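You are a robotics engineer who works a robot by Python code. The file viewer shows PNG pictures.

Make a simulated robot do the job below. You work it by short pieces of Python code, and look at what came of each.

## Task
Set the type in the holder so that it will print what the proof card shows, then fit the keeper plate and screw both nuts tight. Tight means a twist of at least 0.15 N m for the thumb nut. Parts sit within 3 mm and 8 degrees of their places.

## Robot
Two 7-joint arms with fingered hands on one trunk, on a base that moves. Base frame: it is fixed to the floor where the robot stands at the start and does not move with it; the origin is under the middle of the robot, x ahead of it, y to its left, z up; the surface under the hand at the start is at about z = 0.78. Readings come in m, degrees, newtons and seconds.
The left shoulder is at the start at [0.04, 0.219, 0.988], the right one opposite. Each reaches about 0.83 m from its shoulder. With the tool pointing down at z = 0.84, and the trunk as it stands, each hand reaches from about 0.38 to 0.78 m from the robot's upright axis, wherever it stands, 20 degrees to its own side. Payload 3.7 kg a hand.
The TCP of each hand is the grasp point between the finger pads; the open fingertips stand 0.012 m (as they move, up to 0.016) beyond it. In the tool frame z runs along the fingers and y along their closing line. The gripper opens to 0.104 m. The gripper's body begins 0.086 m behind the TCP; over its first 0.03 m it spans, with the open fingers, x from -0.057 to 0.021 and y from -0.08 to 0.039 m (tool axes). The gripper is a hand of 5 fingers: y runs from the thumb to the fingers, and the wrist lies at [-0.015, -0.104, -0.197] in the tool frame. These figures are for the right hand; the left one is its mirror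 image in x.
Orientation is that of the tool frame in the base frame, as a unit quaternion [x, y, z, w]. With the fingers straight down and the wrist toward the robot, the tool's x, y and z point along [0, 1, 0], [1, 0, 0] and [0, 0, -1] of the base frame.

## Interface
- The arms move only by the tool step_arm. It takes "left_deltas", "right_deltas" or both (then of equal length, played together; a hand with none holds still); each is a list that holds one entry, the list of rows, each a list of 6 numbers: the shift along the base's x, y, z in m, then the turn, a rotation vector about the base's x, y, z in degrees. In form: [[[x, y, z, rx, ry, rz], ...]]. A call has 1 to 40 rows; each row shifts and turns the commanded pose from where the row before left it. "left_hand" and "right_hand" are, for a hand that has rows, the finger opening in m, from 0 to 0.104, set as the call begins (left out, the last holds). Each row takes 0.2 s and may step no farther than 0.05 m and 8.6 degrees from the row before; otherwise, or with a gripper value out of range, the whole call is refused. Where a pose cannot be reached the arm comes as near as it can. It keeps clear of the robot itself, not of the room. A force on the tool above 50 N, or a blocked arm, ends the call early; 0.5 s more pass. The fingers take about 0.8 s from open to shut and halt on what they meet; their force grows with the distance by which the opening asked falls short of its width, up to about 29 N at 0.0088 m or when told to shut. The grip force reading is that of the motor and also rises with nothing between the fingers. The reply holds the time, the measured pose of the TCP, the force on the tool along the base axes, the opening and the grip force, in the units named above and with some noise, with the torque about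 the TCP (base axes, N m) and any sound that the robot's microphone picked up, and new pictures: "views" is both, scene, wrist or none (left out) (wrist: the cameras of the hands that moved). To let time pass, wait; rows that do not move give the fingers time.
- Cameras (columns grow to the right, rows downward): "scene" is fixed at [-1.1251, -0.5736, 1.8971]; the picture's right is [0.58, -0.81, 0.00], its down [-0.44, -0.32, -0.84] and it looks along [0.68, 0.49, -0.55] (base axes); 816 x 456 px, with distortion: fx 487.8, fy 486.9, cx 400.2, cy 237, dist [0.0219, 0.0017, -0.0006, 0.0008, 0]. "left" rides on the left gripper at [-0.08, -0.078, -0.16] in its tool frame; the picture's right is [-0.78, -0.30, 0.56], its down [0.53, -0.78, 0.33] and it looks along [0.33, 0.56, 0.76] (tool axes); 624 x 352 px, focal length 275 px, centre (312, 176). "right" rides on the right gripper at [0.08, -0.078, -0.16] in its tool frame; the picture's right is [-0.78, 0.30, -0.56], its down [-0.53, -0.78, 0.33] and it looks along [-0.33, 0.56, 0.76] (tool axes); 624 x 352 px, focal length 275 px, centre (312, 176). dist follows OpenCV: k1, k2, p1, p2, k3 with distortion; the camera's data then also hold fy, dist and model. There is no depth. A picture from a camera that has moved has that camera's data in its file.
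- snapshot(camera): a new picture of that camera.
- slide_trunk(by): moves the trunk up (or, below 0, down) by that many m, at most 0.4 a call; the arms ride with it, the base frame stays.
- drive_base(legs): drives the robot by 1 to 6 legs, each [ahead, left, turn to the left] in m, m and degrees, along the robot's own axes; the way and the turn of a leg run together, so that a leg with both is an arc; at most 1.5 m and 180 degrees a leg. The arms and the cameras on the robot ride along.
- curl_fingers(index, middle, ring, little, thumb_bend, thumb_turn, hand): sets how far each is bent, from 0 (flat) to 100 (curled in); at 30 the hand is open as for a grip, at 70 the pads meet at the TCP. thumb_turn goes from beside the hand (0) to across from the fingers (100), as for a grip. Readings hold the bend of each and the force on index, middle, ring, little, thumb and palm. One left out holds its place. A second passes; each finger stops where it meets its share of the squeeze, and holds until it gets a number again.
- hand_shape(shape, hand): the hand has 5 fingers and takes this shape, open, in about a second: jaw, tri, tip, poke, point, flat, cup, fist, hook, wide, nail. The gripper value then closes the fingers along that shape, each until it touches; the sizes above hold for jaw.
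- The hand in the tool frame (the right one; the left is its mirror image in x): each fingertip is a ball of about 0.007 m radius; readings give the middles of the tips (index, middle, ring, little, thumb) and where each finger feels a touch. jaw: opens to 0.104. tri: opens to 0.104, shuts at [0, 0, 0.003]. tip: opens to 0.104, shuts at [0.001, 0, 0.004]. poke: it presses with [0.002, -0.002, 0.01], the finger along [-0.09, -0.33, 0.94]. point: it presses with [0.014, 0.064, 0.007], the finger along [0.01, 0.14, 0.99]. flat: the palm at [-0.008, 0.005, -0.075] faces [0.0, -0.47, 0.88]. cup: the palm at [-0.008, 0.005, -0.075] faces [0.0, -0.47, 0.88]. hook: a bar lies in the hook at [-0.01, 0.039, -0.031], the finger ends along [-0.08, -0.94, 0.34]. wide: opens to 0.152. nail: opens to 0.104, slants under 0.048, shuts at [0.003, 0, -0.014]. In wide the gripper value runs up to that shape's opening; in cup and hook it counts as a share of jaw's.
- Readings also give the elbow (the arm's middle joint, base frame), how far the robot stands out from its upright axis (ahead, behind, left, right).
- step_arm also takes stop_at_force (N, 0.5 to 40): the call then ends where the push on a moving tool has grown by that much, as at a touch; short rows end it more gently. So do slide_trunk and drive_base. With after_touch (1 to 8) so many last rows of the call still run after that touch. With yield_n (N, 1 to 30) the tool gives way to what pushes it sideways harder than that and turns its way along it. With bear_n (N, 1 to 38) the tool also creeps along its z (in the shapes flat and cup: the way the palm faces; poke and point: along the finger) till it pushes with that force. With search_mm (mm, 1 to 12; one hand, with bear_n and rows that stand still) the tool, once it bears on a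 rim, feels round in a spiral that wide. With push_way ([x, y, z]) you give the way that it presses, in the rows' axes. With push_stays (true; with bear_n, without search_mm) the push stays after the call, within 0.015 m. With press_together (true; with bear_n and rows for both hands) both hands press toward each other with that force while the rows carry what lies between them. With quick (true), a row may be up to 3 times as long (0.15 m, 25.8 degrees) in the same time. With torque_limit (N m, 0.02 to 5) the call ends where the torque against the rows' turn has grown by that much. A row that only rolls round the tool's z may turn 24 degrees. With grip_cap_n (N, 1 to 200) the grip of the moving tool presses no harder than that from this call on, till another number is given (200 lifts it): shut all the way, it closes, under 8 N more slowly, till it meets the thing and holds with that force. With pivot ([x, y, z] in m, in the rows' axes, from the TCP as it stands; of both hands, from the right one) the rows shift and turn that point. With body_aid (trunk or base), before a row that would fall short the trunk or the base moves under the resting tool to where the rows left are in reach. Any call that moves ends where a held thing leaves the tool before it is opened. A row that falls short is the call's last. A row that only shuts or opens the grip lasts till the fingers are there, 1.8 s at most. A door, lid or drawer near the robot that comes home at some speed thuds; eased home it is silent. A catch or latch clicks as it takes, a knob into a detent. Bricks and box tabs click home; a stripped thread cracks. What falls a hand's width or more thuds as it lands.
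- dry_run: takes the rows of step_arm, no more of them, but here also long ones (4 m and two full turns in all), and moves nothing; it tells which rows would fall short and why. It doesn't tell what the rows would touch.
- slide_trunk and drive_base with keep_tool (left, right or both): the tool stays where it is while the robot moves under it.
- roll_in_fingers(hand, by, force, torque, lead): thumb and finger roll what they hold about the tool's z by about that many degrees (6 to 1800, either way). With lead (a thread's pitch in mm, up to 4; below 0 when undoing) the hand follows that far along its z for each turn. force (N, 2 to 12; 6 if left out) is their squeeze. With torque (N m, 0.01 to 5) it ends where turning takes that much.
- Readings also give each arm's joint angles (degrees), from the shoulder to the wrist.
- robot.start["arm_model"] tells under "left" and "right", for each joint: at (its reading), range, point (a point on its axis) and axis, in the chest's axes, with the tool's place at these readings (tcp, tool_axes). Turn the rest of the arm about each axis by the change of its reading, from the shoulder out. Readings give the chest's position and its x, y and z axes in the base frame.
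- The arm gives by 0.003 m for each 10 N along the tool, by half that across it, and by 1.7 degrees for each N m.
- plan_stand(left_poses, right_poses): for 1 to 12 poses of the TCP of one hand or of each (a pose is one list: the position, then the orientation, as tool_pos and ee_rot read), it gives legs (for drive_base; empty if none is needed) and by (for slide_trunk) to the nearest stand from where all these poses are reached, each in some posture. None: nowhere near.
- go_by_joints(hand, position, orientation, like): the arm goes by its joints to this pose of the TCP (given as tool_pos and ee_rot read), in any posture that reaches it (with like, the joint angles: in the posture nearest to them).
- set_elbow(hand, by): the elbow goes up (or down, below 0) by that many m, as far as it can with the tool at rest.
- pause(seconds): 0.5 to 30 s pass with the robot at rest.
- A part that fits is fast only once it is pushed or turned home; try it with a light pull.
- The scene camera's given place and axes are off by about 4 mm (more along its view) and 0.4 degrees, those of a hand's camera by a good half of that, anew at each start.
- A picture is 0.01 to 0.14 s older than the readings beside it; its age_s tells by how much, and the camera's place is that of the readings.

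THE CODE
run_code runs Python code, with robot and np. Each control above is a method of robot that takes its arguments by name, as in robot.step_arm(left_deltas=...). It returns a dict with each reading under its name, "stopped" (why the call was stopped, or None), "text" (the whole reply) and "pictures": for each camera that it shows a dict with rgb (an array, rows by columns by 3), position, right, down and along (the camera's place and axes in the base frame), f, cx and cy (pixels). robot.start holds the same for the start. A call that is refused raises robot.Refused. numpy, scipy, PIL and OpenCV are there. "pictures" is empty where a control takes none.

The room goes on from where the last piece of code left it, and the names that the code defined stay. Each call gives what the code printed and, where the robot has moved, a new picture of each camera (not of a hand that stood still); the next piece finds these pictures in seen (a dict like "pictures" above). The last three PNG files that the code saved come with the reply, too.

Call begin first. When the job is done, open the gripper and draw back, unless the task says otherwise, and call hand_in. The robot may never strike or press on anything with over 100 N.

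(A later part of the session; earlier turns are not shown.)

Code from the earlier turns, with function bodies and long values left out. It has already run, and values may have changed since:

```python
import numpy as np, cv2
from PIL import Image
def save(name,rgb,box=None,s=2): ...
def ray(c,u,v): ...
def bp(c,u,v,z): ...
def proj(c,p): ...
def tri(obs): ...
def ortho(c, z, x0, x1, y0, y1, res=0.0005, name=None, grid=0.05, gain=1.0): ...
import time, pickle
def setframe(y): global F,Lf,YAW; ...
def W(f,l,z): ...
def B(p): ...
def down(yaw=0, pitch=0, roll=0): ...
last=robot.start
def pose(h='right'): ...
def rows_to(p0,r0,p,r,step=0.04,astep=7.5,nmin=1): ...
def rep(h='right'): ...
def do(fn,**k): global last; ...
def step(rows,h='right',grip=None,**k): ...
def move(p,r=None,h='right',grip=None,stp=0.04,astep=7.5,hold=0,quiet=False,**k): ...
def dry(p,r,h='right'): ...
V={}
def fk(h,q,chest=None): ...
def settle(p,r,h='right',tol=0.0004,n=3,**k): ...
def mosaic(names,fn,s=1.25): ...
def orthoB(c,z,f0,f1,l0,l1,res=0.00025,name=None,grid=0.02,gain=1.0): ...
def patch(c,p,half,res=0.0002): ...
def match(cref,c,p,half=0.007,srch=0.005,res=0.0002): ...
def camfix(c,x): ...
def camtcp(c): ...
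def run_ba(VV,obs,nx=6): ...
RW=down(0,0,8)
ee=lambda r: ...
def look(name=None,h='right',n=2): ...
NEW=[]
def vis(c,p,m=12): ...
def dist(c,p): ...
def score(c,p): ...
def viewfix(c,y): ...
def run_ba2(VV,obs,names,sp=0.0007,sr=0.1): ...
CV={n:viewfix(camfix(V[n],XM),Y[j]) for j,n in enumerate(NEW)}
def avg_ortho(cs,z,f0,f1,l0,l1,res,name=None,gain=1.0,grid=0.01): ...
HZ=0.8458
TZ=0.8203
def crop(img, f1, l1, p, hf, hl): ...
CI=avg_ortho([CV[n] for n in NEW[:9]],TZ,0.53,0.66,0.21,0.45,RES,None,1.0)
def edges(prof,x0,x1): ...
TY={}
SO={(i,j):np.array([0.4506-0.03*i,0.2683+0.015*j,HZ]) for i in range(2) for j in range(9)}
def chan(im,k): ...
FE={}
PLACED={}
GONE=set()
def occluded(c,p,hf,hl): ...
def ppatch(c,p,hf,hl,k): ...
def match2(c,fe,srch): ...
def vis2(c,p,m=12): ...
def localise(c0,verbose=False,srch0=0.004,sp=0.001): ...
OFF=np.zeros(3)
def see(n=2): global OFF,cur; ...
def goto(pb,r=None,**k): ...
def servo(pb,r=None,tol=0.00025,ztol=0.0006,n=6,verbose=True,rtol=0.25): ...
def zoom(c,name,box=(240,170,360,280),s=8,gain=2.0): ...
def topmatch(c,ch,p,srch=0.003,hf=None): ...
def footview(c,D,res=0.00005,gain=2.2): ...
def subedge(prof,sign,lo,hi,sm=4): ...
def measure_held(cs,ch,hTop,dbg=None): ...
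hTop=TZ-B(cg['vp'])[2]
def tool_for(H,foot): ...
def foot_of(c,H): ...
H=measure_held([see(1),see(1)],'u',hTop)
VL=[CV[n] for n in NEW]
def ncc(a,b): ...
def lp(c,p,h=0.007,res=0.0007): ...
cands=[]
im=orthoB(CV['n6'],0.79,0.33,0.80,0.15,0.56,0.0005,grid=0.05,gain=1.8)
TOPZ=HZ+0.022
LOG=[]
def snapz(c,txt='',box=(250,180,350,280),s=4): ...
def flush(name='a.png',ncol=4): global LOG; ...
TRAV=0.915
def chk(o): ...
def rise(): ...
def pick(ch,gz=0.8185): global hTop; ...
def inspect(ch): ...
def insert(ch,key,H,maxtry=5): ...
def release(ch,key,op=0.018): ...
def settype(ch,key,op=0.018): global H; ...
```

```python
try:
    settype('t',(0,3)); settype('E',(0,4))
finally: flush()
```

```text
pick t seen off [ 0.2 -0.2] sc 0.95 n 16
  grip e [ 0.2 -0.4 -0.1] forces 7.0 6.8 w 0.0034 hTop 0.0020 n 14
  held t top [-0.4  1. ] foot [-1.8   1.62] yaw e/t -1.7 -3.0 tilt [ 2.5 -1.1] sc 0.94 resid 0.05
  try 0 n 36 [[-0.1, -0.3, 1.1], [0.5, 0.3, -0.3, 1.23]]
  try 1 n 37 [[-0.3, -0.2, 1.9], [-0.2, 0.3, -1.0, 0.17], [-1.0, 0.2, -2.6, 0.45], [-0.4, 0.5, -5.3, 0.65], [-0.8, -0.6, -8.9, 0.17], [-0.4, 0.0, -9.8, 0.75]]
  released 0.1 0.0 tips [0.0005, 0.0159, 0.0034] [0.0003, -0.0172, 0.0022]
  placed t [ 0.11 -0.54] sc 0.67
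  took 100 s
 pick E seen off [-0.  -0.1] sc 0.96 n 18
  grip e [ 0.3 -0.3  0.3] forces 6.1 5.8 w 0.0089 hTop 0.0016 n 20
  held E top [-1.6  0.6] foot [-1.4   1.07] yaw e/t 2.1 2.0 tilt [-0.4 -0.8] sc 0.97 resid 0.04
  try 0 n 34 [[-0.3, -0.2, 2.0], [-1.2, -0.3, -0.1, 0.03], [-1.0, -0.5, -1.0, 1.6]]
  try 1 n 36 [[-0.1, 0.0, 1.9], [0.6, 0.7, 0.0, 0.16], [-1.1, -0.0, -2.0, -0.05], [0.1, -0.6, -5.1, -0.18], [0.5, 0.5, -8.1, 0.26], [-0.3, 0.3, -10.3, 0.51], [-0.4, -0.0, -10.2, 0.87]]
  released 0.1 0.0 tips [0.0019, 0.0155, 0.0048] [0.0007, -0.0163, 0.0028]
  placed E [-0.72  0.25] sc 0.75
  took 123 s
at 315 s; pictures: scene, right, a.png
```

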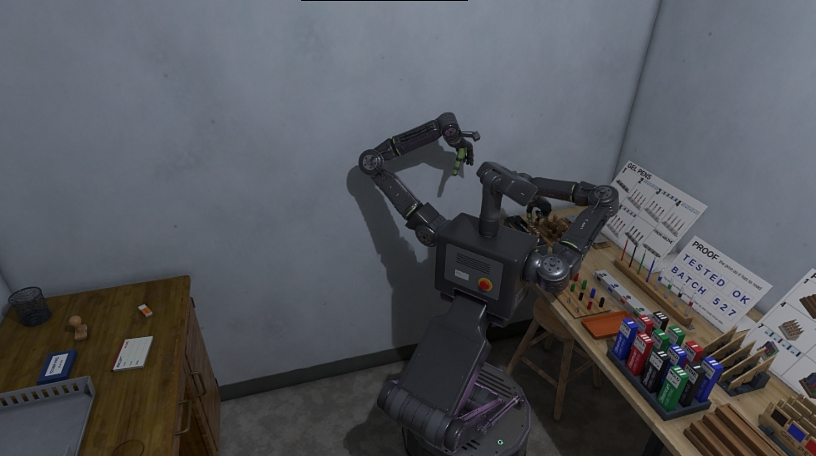

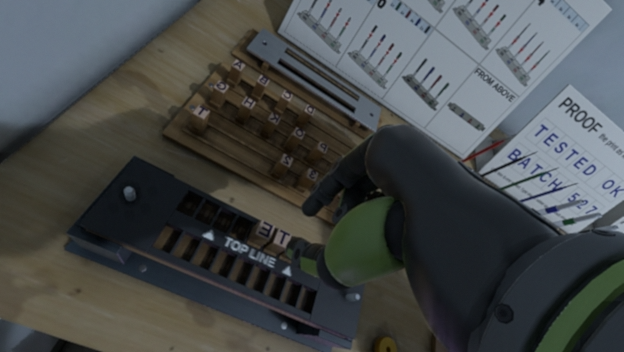

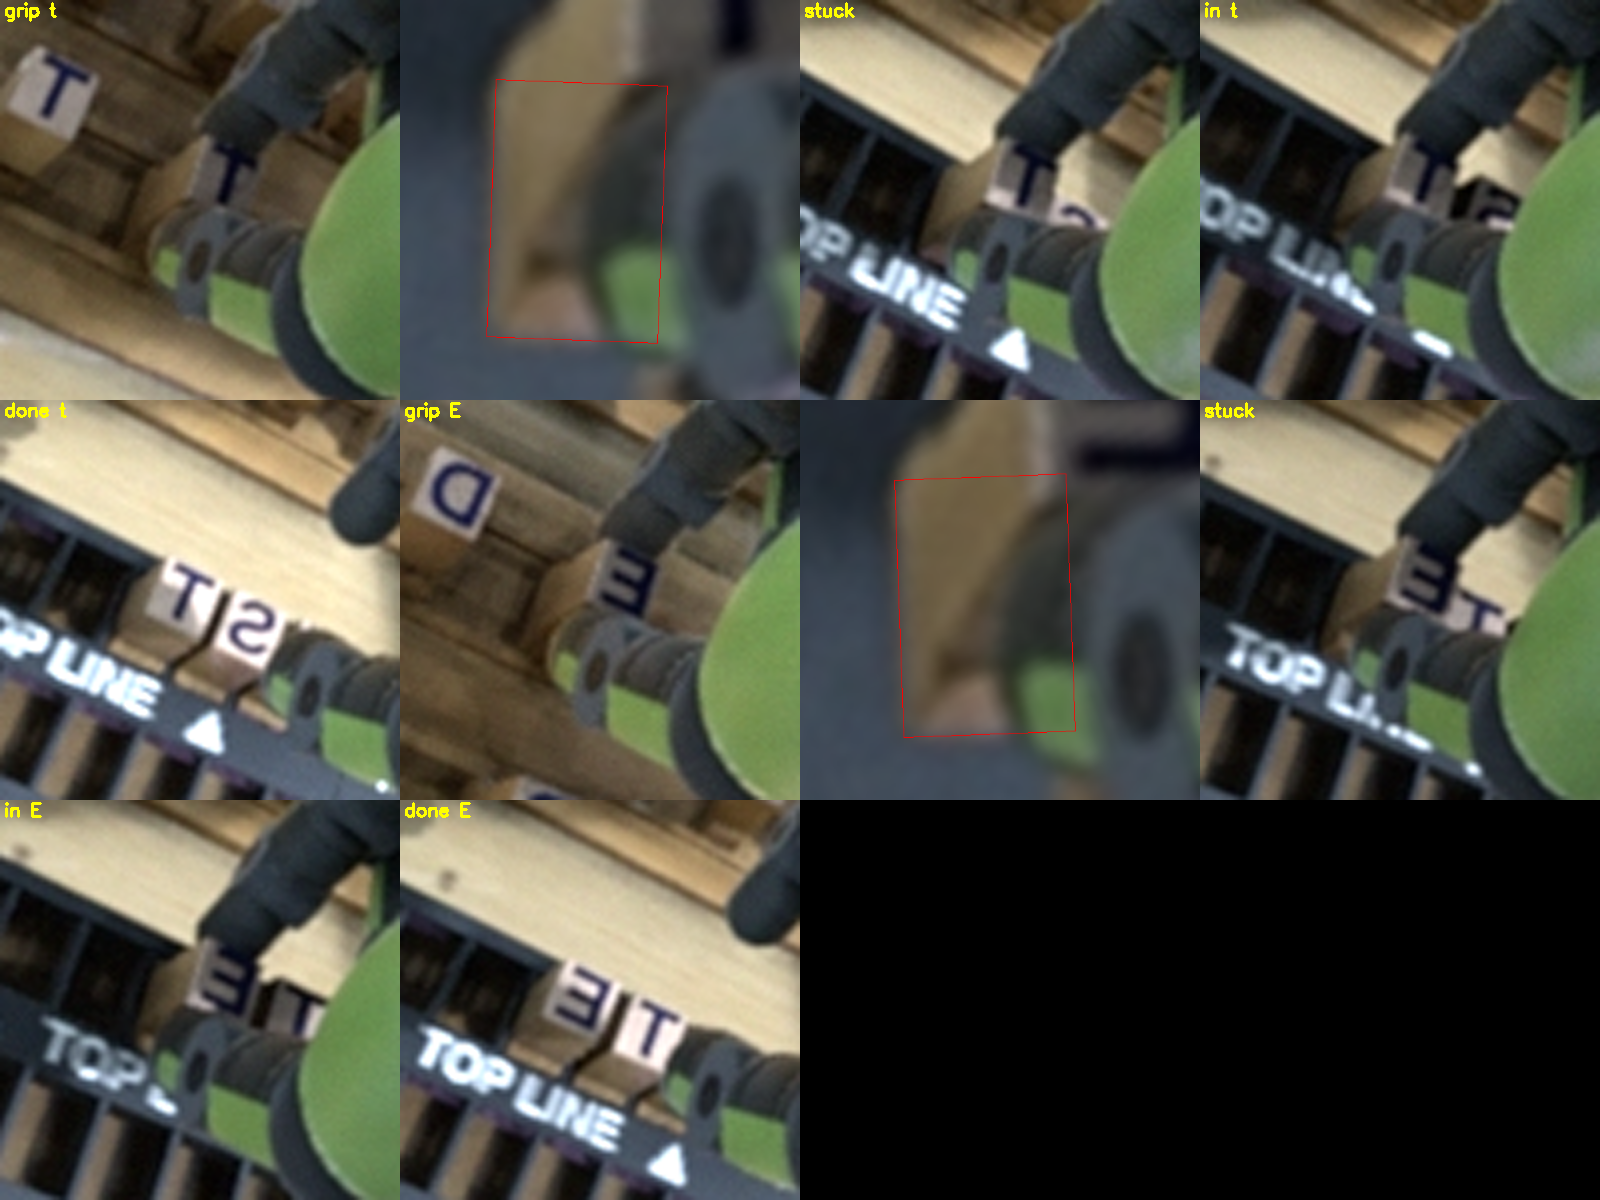

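```python
import inspect as _insp
def pick(ch,gz=0.8185):
    global hTop
    p=TY[ch].copy(); rise()
    chk(goto([p[0],p[1],TRAV],grip=0.024)); chk(goto([p[0],p[1],0.85])); c=see()
    q,sc=topmatch(c,ch,p)
    print(' pick',ch,'seen off',None if q is None else np.round((q-p)[:2]*1000,1),'sc %.2f'%sc,'n',c['n'])
    if q is None or np.abs((q-p)[:2]).max()>0.0015: raise RuntimeError('type not where expected')
    t=np.array([p[0]+0.0003,p[1]+0.0001,gz])
    servo(t+[0,0,0.017],tol=0.001,ztol=0.0015,n=4,verbose=False)
    GONE.add(ch)
    chk(step([[0,0,-0.0085,0,0,0]]*2,stop_at_force=3))
    c=servo(t,tol=0.0005,ztol=0.0007,n=6,verbose=False)
    e=B(c['vp'])-t
    if np.abs(e).max()>0.0015: raise RuntimeError('pick pose off %s'%e)
    step([[0]*6],grip=0.0,grip_cap_n=6); c=see(); ff=last['right_finger forces']; tp=last['right_fingertips']
    hTop=TZ-B(c['vp'])[2]; snapz(c,'grip '+ch)
    print('  grip e',np.round(e*1000,1),'forces',ff[0],ff[4],'tip gap %.4f'%(tp[0][1]-tp[4][1]),'hTop %.4f'%hTop,'n',c['n'])
    if min(ff[0],ff[4])<4 or tp[0][1]-tp[4][1]<0.020: raise RuntimeError('bad grip')
    chk(step([[0,0,0.005,0,0,0]]*4)); rise()
try:
    settype('D',(0,5)); settype('O',(0,7))
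finally: flush()
```

```text
pick D seen off [ 0.1 -0.1] sc 0.96 n 16
  grip e [-0.2  0.2 -0.3] forces 7.5 7.1 tip gap 0.0234 hTop 0.0021 n 17
  held D top [-2.2 -0.4] foot [-0.87  0.2 ] yaw e/t 2.2 1.0 tilt [-2.4 -1.1] sc 0.95 resid 0.04
  try 0 n 28 [[0.4, 0.7, 2.0], [-0.5, -0.2, -0.2, -0.07], [0.1, 0.5, -2.8, -0.54], [0.2, 0.2, -5.4, 0.02], [0.7, -0.1, -8.7, -0.05], [-0.7, -0.4, -10.2, 0.33]]
  released 0.1 0.0 tips [0.0007, 0.0166, 0.0038] [-0.0005, -0.0169, 0.0031]
  placed D [-0.52 -0.35] sc 0.74
  took 102 s
 pick O seen off [ 0.1 -0.1] sc 0.97 n 20
  grip e [ 0.2 -0.  -0.1] forces 6.6 6.6 tip gap 0.0223 hTop 0.0013 n 21
  held O top [-0.4  0.2] foot [-1.36  1.34] yaw e/t 3.0 8.0 tilt [ 1.7 -2. ] sc 0.93 resid 0.02
  try 0 n 22 [[-0.2, -0.0, 2.0], [-0.1, -0.2, 0.0, -0.24], [-0.2, -0.2, -1.7, 0.29], [0.1, -0.4, -3.0, 0.21], [0.1, 0.5, -7.0, 0.3], [-0.8, 0.5, -8.7, 0.77]]
  try 1 n 21 [[-0.1, -0.0, 1.0], [0.4, 0.6, 0.4, -0.22], [0.5, 0.1, -0.6, 1.8]]
  try 2 n 21 [[0.0, -0.5, 2.7], [0.5, -0.0, 1.0, 0.54], [1.3, -0.1, 0.2, 1.19]]
  try 3 n 22 [[-2.3, -0.2, 2.1], [-0.8, -0.2, 0.1, 2.15]]
  try 4 n 21 [[-0.0, 0.4, 1.8], [0.1, 1.2, 0.4, 0.41], [-0.0, 0.2, 0.0, 0.26], [0.1, 0.1, -3.1, -0.45], [0.4, -0.2, -5.1, 0.05], [1.1, 1.0, -8.2, 0.44], [-0.6, 1.2, -8.9, 0.64]]
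  released 0.1 0.1 tips [0.0003, 0.0168, 0.0038] [-0.0001, -0.0167, 0.0035]
  placed O [-0.65  0.15] sc 0.84
  took 231 s
at 431 s; pictures: scene, right, a.png
```

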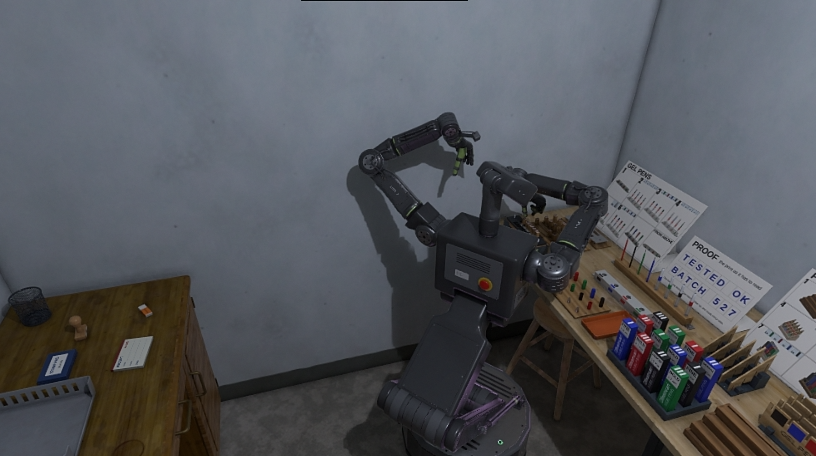

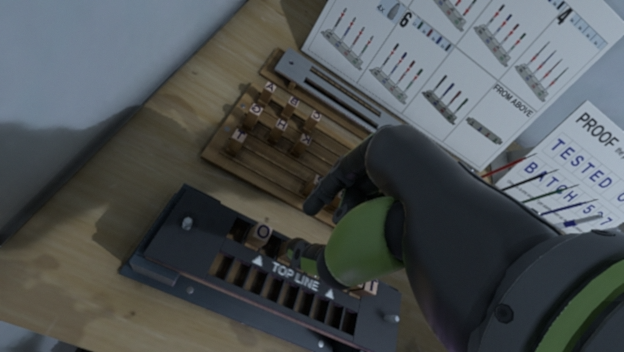

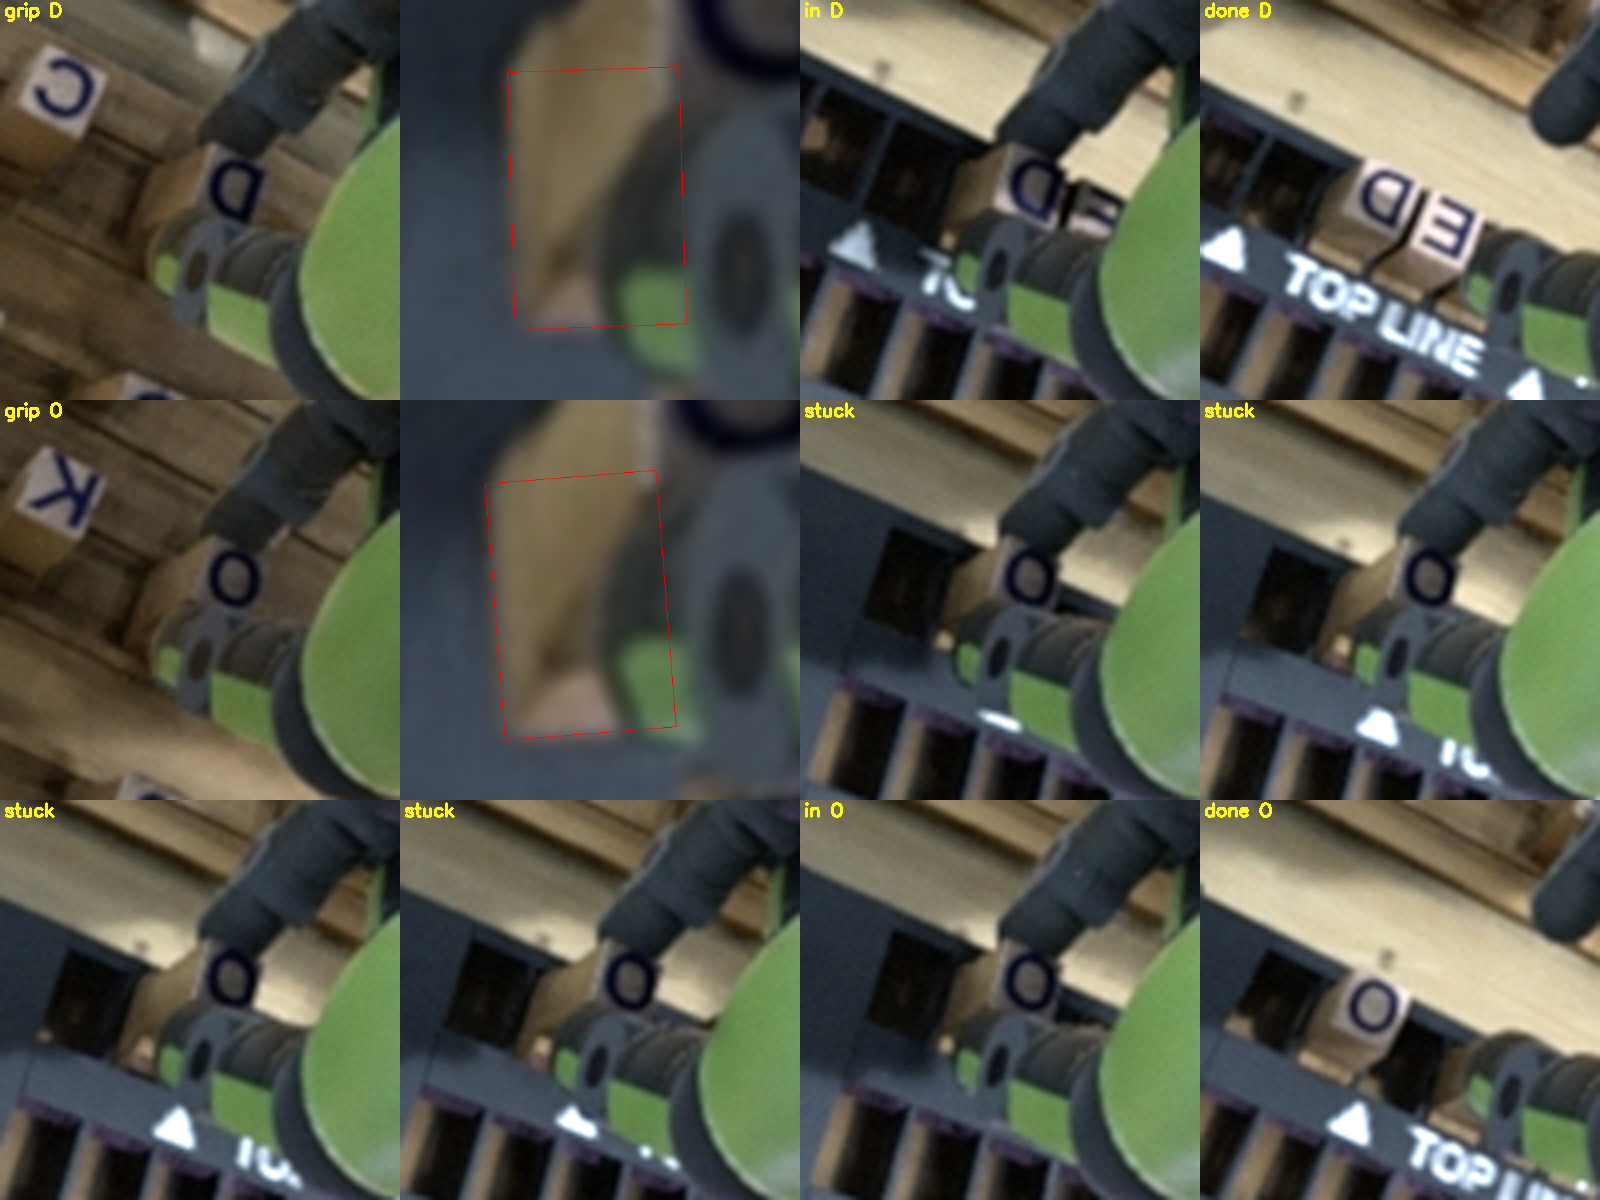

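```python
def insert(ch,key,H,maxtry=6):
    so=SO[key]
    pb,r=tool_for(H,so+[0,0.003,0.036]); pb[2]=max(pb[2],TRAV); rise(); chk(goto(pb,r))
    pb,r=tool_for(H,so+[0,0.003,0.028]); servo(pb,r,tol=0.001,ztol=0.0015,n=4,verbose=False)
    chk(step([W(0,-0.001,-0.011).tolist()+[0,0,0]]*2,stop_at_force=2.5))
    offs=[(0,0),(0,0),(-0.0003,0.0003),(0.0003,0),(0,0.0005),(0,-0.0005)]
    for tr in range(maxtry):
        o2=np.array([*offs[tr],0])
        pb,r=tool_for(H,so+o2+[0,0,0.0016]); c=servo(pb,r,tol=0.00035,ztol=0.0008,n=8,verbose=False)
        e=foot_of(c,H)-so; tr_=[np.round(e*1000,1).tolist()]; n=c['n']
        for i in range(10):
            cor=-(e-o2)*[1,1,0]; cor=np.where(np.abs(cor)>0.00025,np.clip(cor*0.6,-0.0007,0.0007),0)
            dz=0.001 if e[2]>-0.002 else 0.0015
            o=step([W(cor[0],cor[1],-dz).tolist()+[0,0,0],[0,0,-dz,0,0,0]],stop_at_force=2.0)
            c=see(); e=foot_of(c,H)-so; fz=last['right_mean force'][2]; tr_.append(np.round(e*1000,1).tolist()+[fz])
            if fz>1.2 or (o['stopped'] and (fz>0.6 or e[2]<-0.009)) or e[2]<-0.0105: break
        print('  try',tr,'n',n,tr_)
        if e[2]<-0.007: break
        snapz(c,'stuck')
        step([[0,0,(0.002-e[2])/2,0,0,0]]*2)
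    else: raise RuntimeError('could not insert')
    snapz(c,'in '+ch)
    return c
try:
    settype('K',(0,8))
    goto([0.47,0.24,0.92]); c=see(); orthoB(c,TOPZ,0.39,0.48,0.21,0.45,0.0002,'b.png',gain=1.8)
finally: flush()
```

```text
pick K seen off [ 0.2 -0.1] sc 0.94 n 18
  grip e [-0.3  0.4 -0.5] forces 6.0 6.0 tip gap 0.0230 hTop 0.0023 n 19
  held K top [ 0.  -0.4] foot [-0.46  0.56] yaw e/t 3.2 3.0 tilt [ 0.8 -1.7] sc 0.92 resid 0.04
  try 0 n 17 [[0.3, 0.0, 1.5], [0.2, -0.6, 0.6, -0.03], [-0.8, 0.2, -1.7, -0.11], [-0.0, 1.2, -3.7, 0.25], [0.2, -0.8, -5.9, 0.18], [0.3, -0.9, -8.1, 0.89]]
  released 0.0 0.0 tips [0.0002, 0.016, 0.0052] [-0.0001, -0.0163, 0.0036]
  placed K [-0.26 -0.33] sc 0.93
  took 96 s
at 470 s; pictures: scene, right, b.png, a.png
```

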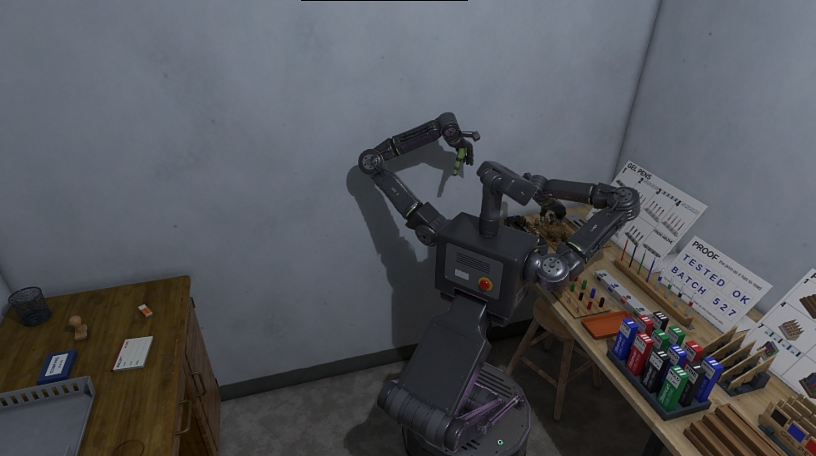

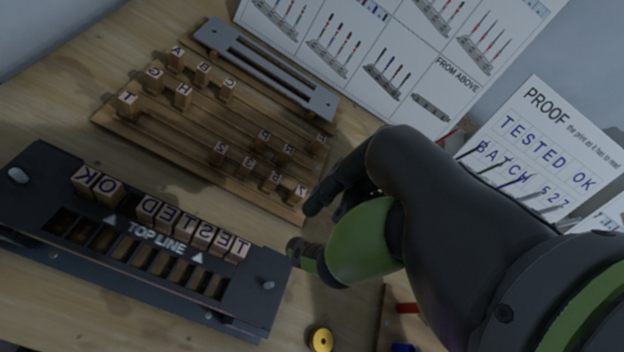

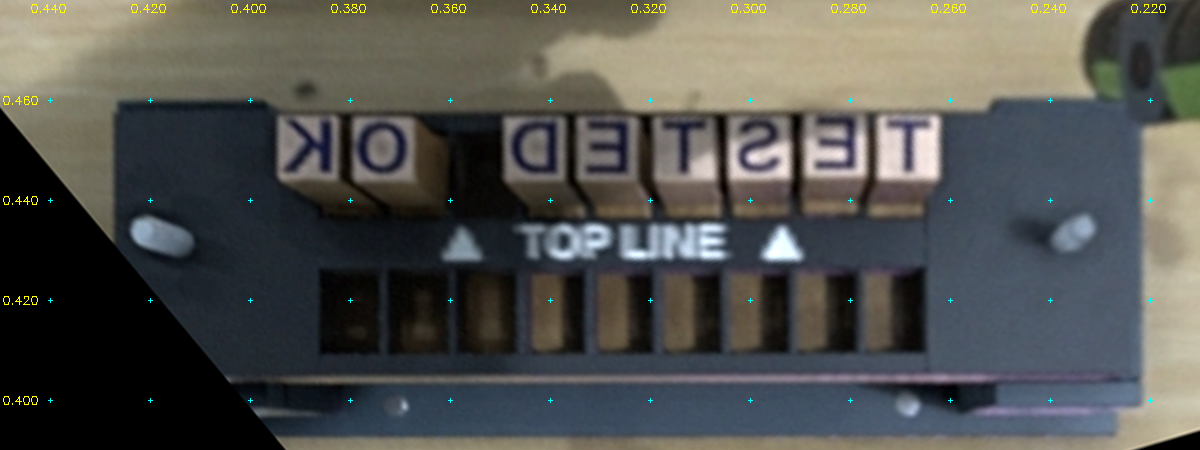

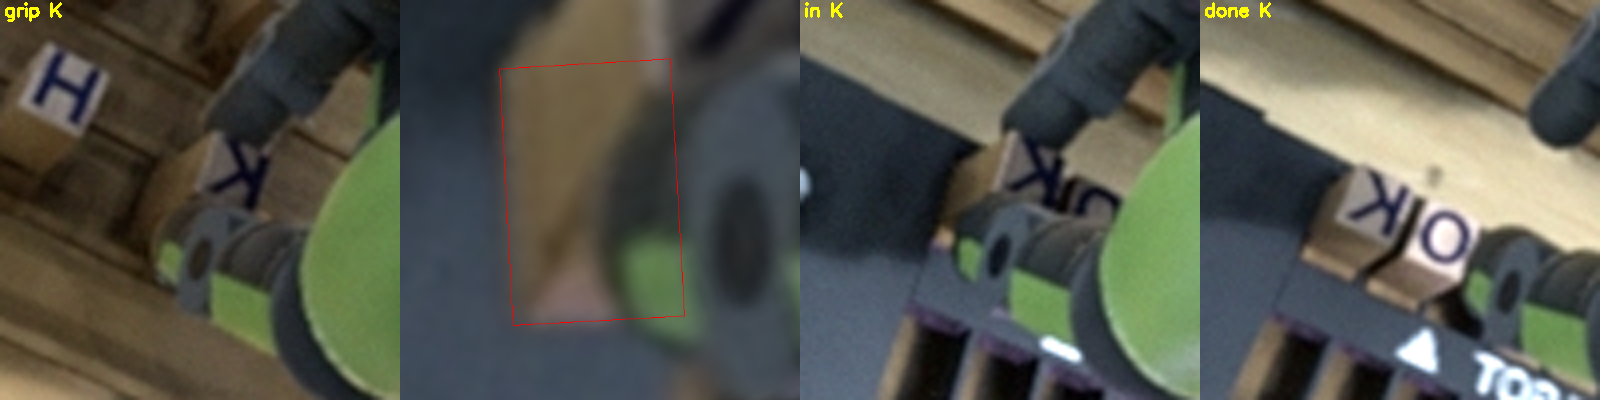

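```python
def survey(poses):
    cs=[]
    for pb,r in poses:
        chk(goto(pb,r)); cs.append(see())
    out={}
    for key,ch in PLACED.items():
        ob=[]
        for c in cs:
            p=SO[key]+[0,0,0.022]
            if not vis2(c,p,8): continue
            q,sc=topmatch(c,ch,p)
            if sc>0.6: ob.append((c,*proj(c,W(*q))))
        if len(ob)>=2:
            pw,rs=tri(ob); out[key]=B(pw); print(key,ch,len(ob),np.round((B(pw)-SO[key])*1000,1),round(float(np.abs(rs).max()),2))
        else: print(key,ch,'not seen',len(ob))
    return out,cs
tops,cs=survey([([0.47,0.24,0.92],RW),([0.49,0.33,0.91],down(0,0,-5)),([0.43,0.235,0.91],RW),([0.51,0.28,0.92],RW)])
for key,p in tops.items():
    c=min([c for c in cs if vis2(c,p)],key=lambda c:score(c,p))
    FE['p%d%d'%key]=dict(p=p,T=chan(crop(CI,0.66,0.45,TY[PLACED[key]],0.0058,0.0054),'g'),k='g',hf=0.0058,hl=0.0054,s=0.25)
```

```text
(0, 0) u 3 [-0.1 -0.1 22.3] 0.2
(0, 1) e 3 [-0.2 -0.1 22.6] 0.1
(0, 2) S 3 [-0.5  0.2 22.6] 0.1
(0, 3) t 3 [-0.3 -0.3 22.5] 0.1
(0, 4) E 4 [-1.   0.3 22.7] 0.1
(0, 5) D 4 [-0.9 -0.2 22.8] 0.1
(0, 7) O 4 [-0.7  0.2 22.8] 0.1
(0, 8) K 4 [-0.4 -0.1 22.7] 0.1
at 476 s; pictures: scene, right
```

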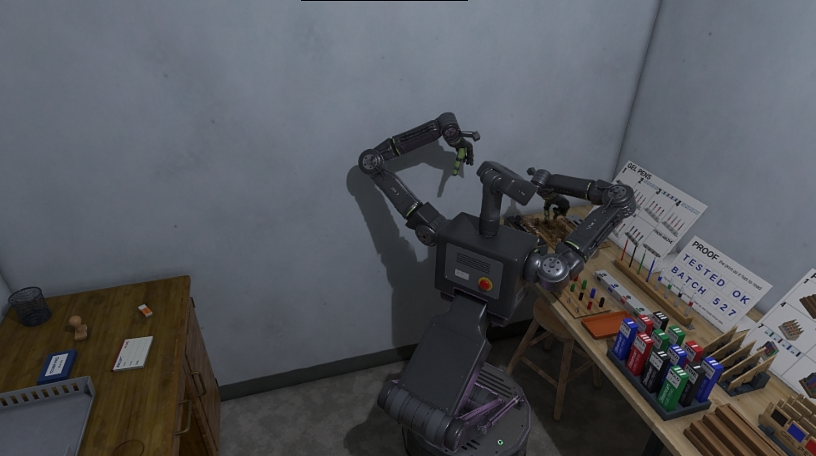

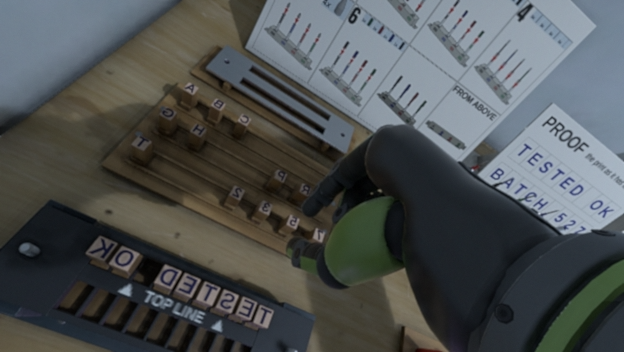

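```python
_occ=occluded
def occluded(c,p,hf,hl): return False if p[2]>HZ+0.02 else _occ(c,p,hf,hl)
try:
    settype('B',(1,0),op=0.0165)
finally: flush()
```

```text
pick B seen off [-0.1 -0.1] sc 0.91 n 12
  grip e [-0.3 -0.1  0.2] forces 7.5 7.1 tip gap 0.0230 hTop 0.0017 n 6
  held B top [-2.2 -0.2] foot [-1.03  0.94] yaw e/t 3.2 2.0 tilt [-2.1 -2. ] sc 0.94 resid 0.04
  try 0 n 32 [[0.0, 0.3, 1.5], [1.2, -0.6, -0.3, 0.61], [0.4, 0.6, -2.6, 0.08], [0.0, -0.2, -6.0, 0.12], [0.1, -0.7, -8.8, 0.37], [0.1, -0.3, -9.4, 0.19]]
  released 5.6 0.0 tips [-0.0002, 0.0156, 0.003] [0.0004, -0.0166, 0.0031]
  placed B [-0.25 -0.58] sc 0.74
  took 81 s
at 511 s; pictures: scene, right, a.png
```

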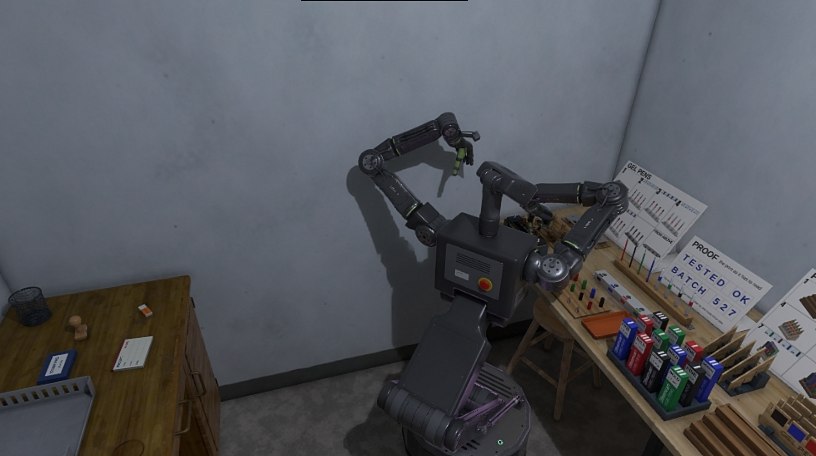

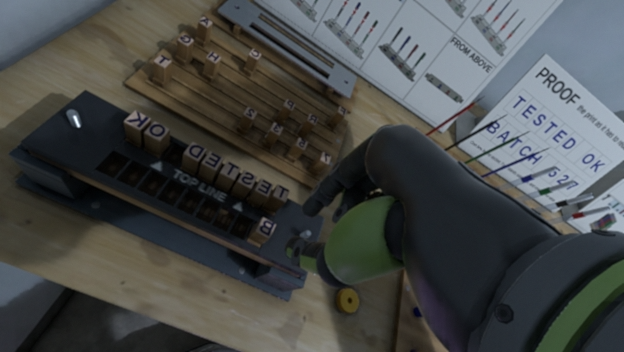

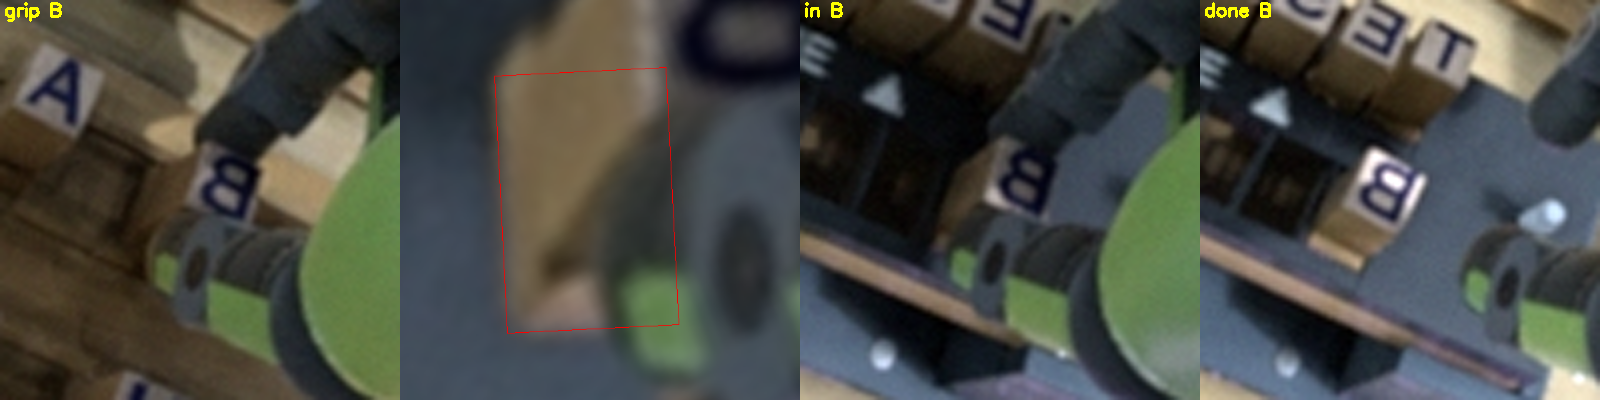

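```python
def release(ch,key,op=0.0135):
    so=SO[key]
    b=B(cur['vp']); sh=np.clip(so[0]-b[0],-0.003,0.003)
    step([W(sh,0,0).tolist()+[0,0,0],[0]*6],grip=op)
    for i in range(4):
        ff=last['right_finger forces']; tp=last['right_fingertips']; to=last.get('right_touch')
        print('  released sh %.1f'%(sh*1000),ff[0],ff[4],'tips',tp[0],tp[4],to if max(ff)>0.5 else '')
        if max(ff[0],ff[4])<0.6: break
        k=0 if ff[0]>ff[4] else 4
        sh=-0.0009*np.sign(to[k][1]-tp[k][1]) if to and to[k] else 0
        step([W(sh,0,0).tolist()+[0,0,0],[0]*6])
    chk(step([[0,0,0.003,0,0,0]]*3+[[0,0,0.006,0,0,0]]*2)); PLACED[key]=ch
    chk(goto([so[0]+0.008,so[1]-0.02,0.90])); c=see()
    q,sc=topmatch(c,ch,so+[0,0,0.0225]); snapz(c,'done '+ch,(220,180,320,280))
    print('  placed',ch,None if q is None else np.round((q-so)[:2]*1000,2),'sc %.2f'%sc)
    if q is None or np.abs((q-so)[:2]).max()>0.0015: raise RuntimeError('check placed type')
c=see()
for k in [(0,0),(0,1)]:
    q,sc=topmatch(c,PLACED[k],tops[k]); print(k,np.round((q-tops[k])*1000,2),sc)
try:
    settype('A',(1,1),op=0.0135)
finally: flush()
```

```text
Traceback (most recent call last):
  File "code43", line 20, in <module>
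    q,sc=topmatch(c,PLACED[k],tops[k]); print(k,np.round((q-tops[k])*1000,2),sc)
                                                          ~^~~~~~~~
TypeError: unsupported operand type(s) for -: 'NoneType' and 'float'
at 511 s; pictures: scene
```

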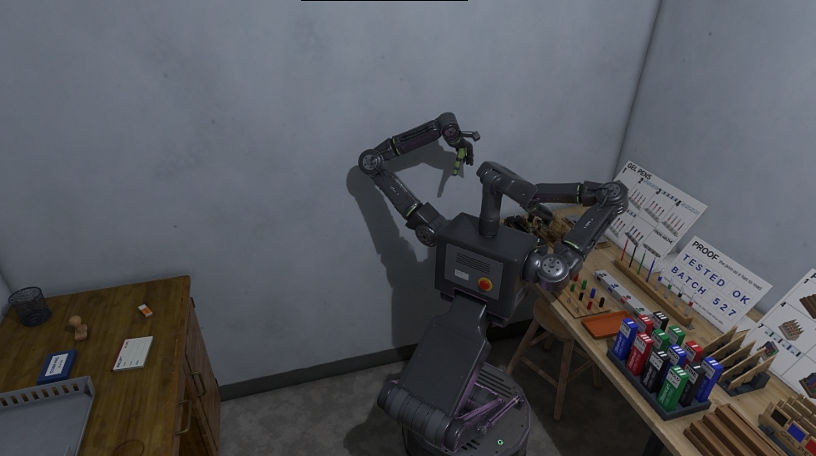

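```python
zoom(c,'a.png',(200,150,320,260),10,2.5)
chk(goto([0.46,0.225,0.91])); c2=see()
zoom(c2,'b.png',(170,170,310,300),8,2.2)
orthoB(c2,HZ+0.0225,0.39,0.48,0.21,0.35,0.00015,'c.png',gain=2,grid=0.01)
```

```text
at 513 s; pictures: scene, right, a.png, b.png, c.png
```

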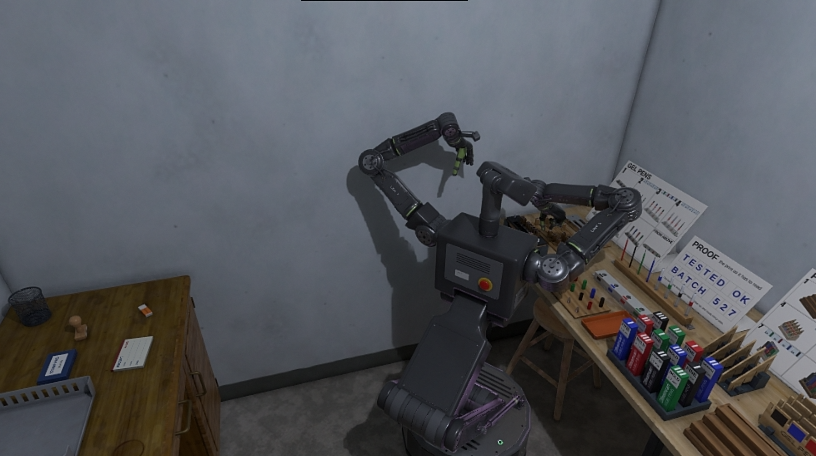

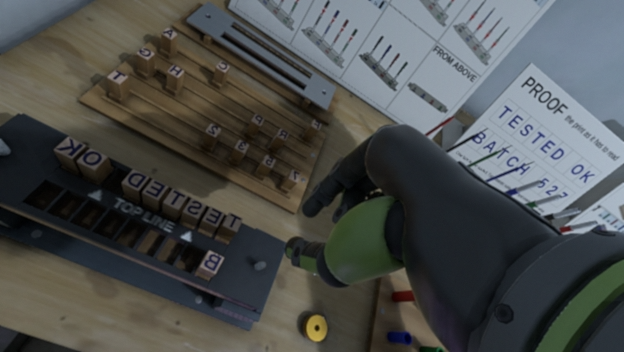

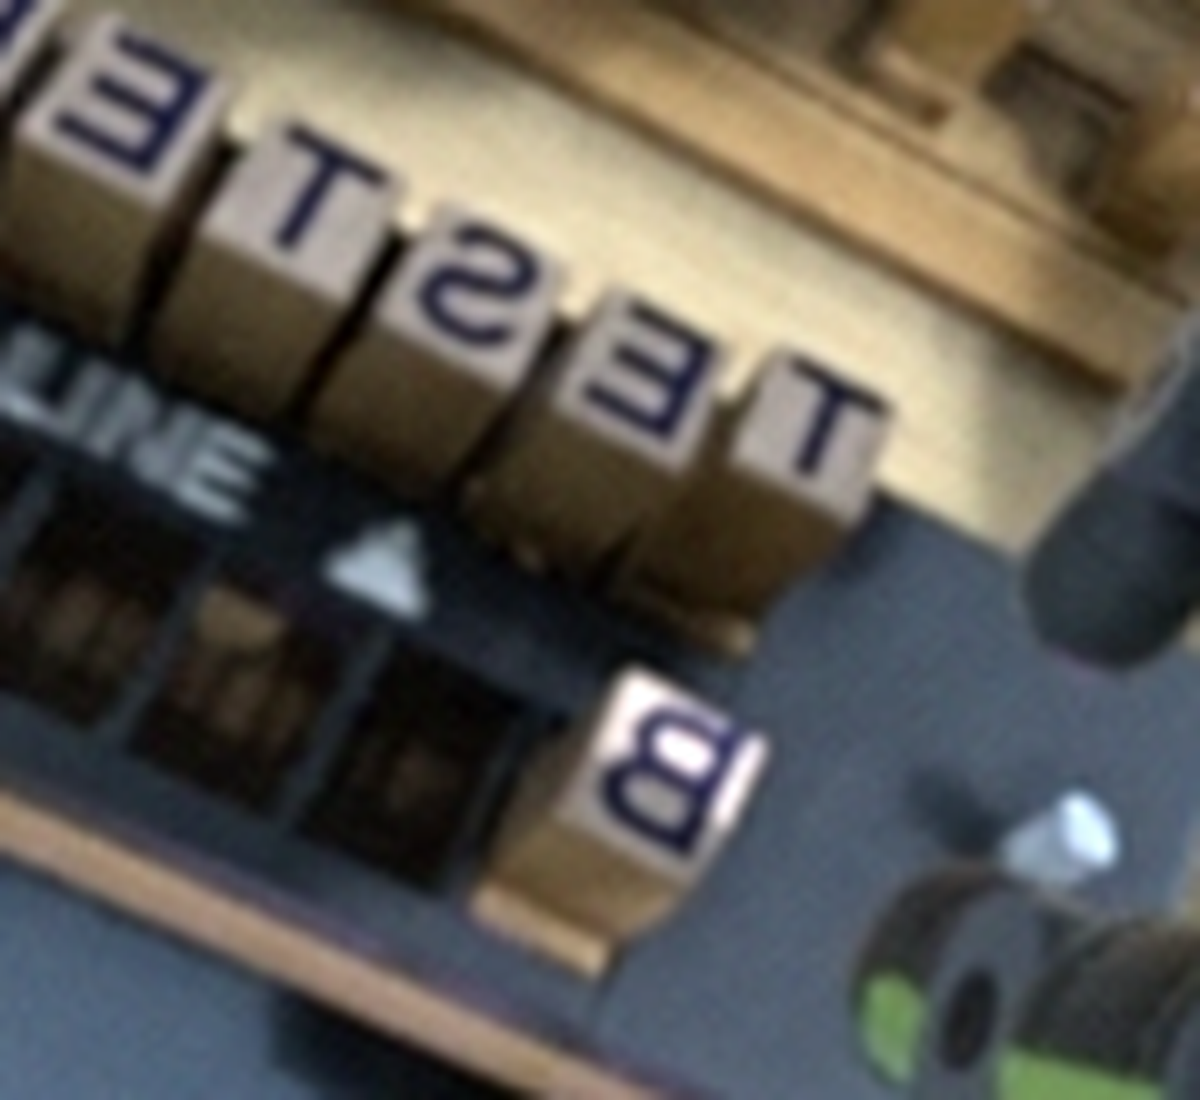

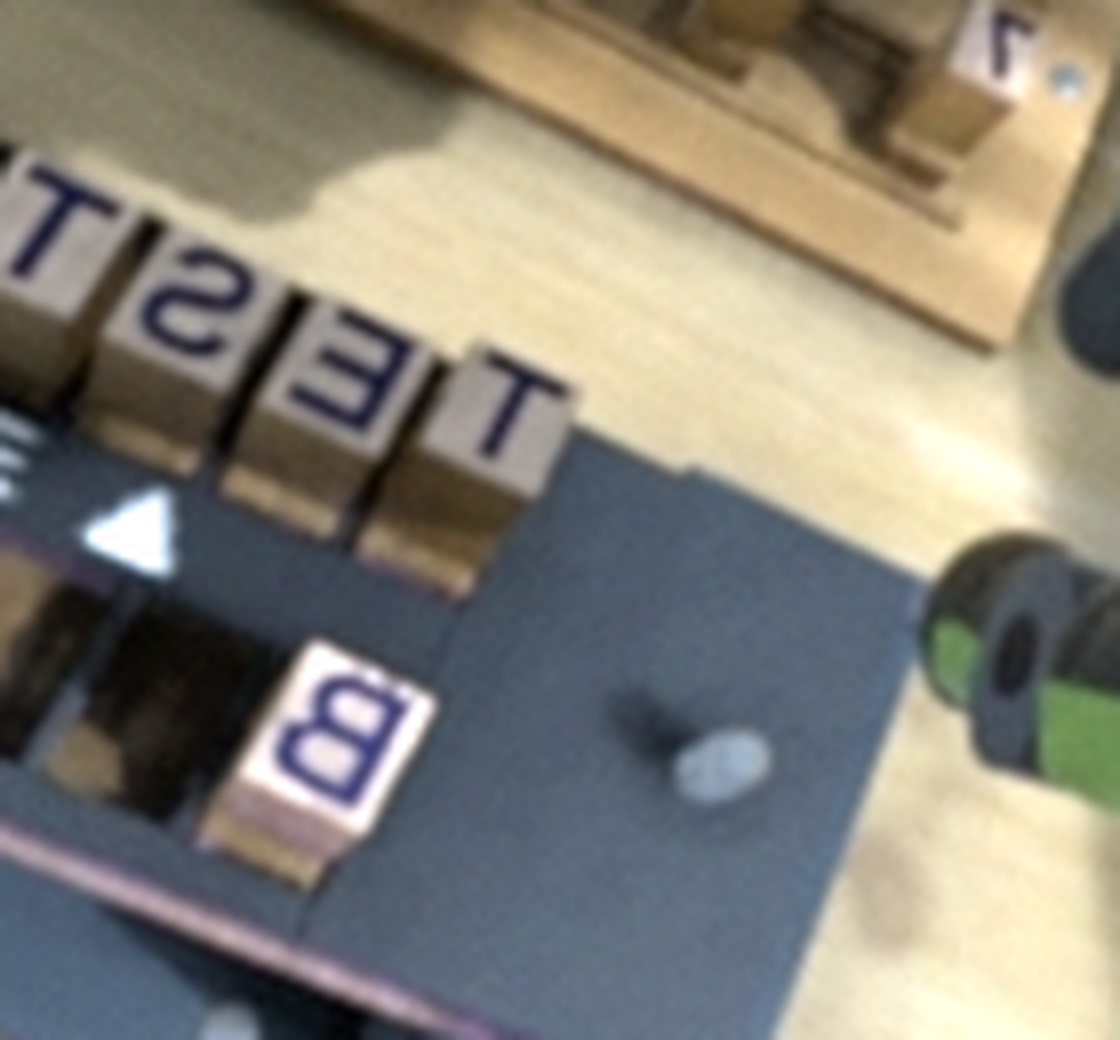

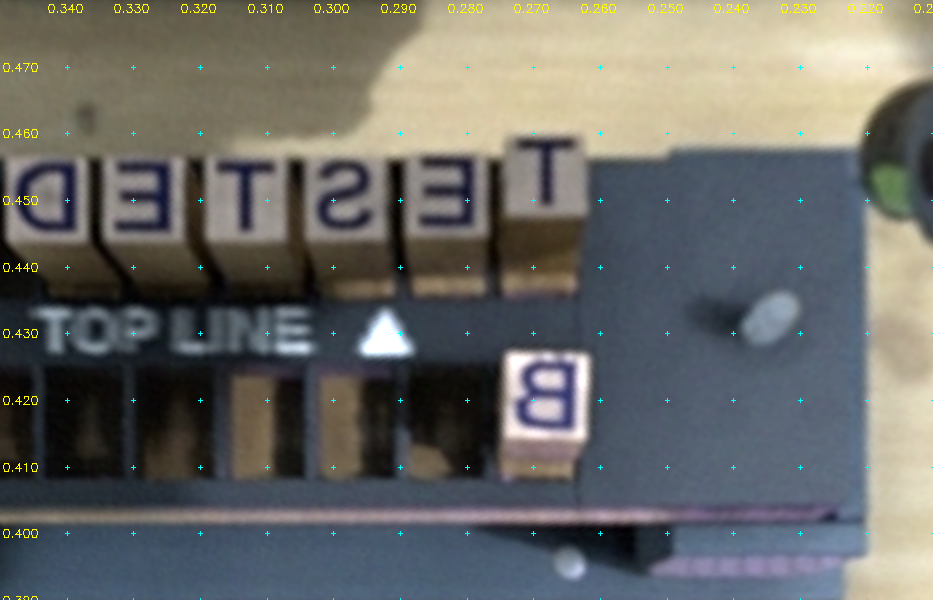

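```python
GONE.add('p00')
chk(goto([0.428,0.2683,0.905],grip=0.07,hold=2)); c=see(); tp=np.array(last['right_fingertips']); print(tp)
ty=tp[0][1]
servo([0.470-ty,0.2683,0.884],tol=0.0006,ztol=0.001,verbose=False)
chk(step([[0,0,-0.006,0,0,0]]*3,stop_at_force=2.5))
c=servo([0.470-ty,0.2683,0.8668],tol=0.0006,ztol=0.001,verbose=False); snapz(c,'behind',(260,140,360,240))
for i in range(9):
    step([W(-0.001,0,0).tolist()+[0,0,0]],stop_at_force=3); c=see()
    tipf=B(c['vp']+c['vr'].apply(last['right_fingertips'][0])); print(np.round(tipf,4),last['right_finger forces'][0])
    if tipf[0]<0.4628 or last['right_finger forces'][0]>2.5: break
snapz(c,'pushed',(260,140,360,240))
step([W(0.003,0,0).tolist()+[0,0,0]]); chk(step([[0,0,0.006,0,0,0]]*4))
chk(goto([0.46,0.225,0.91],grip=0.024)); c2=see()
orthoB(c2,HZ+0.0225,0.39,0.48,0.21,0.35,0.00015,'c.png',gain=2,grid=0.01); flush()
```

```text
[[-0.0003  0.0414  0.0046]
 [-0.0087 -0.0029 -0.0468]
 [-0.0254 -0.007  -0.0557]
 [-0.0358 -0.0081 -0.0624]
 [ 0.0002 -0.0422  0.0025]]
[0.4695 0.2679 0.8628] 0.0
[0.4685 0.2677 0.8618] 0.0
[0.4677 0.2676 0.8623] 0.1
[0.4666 0.2683 0.8617] 0.0
[0.4659 0.2682 0.8621] 0.1
[0.4642 0.2683 0.8625] 0.1
[0.4635 0.2682 0.8629] 0.0
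[0.4624 0.268  0.8633] 0.0
at 530 s; pictures: scene, right, c.png, a.png
```

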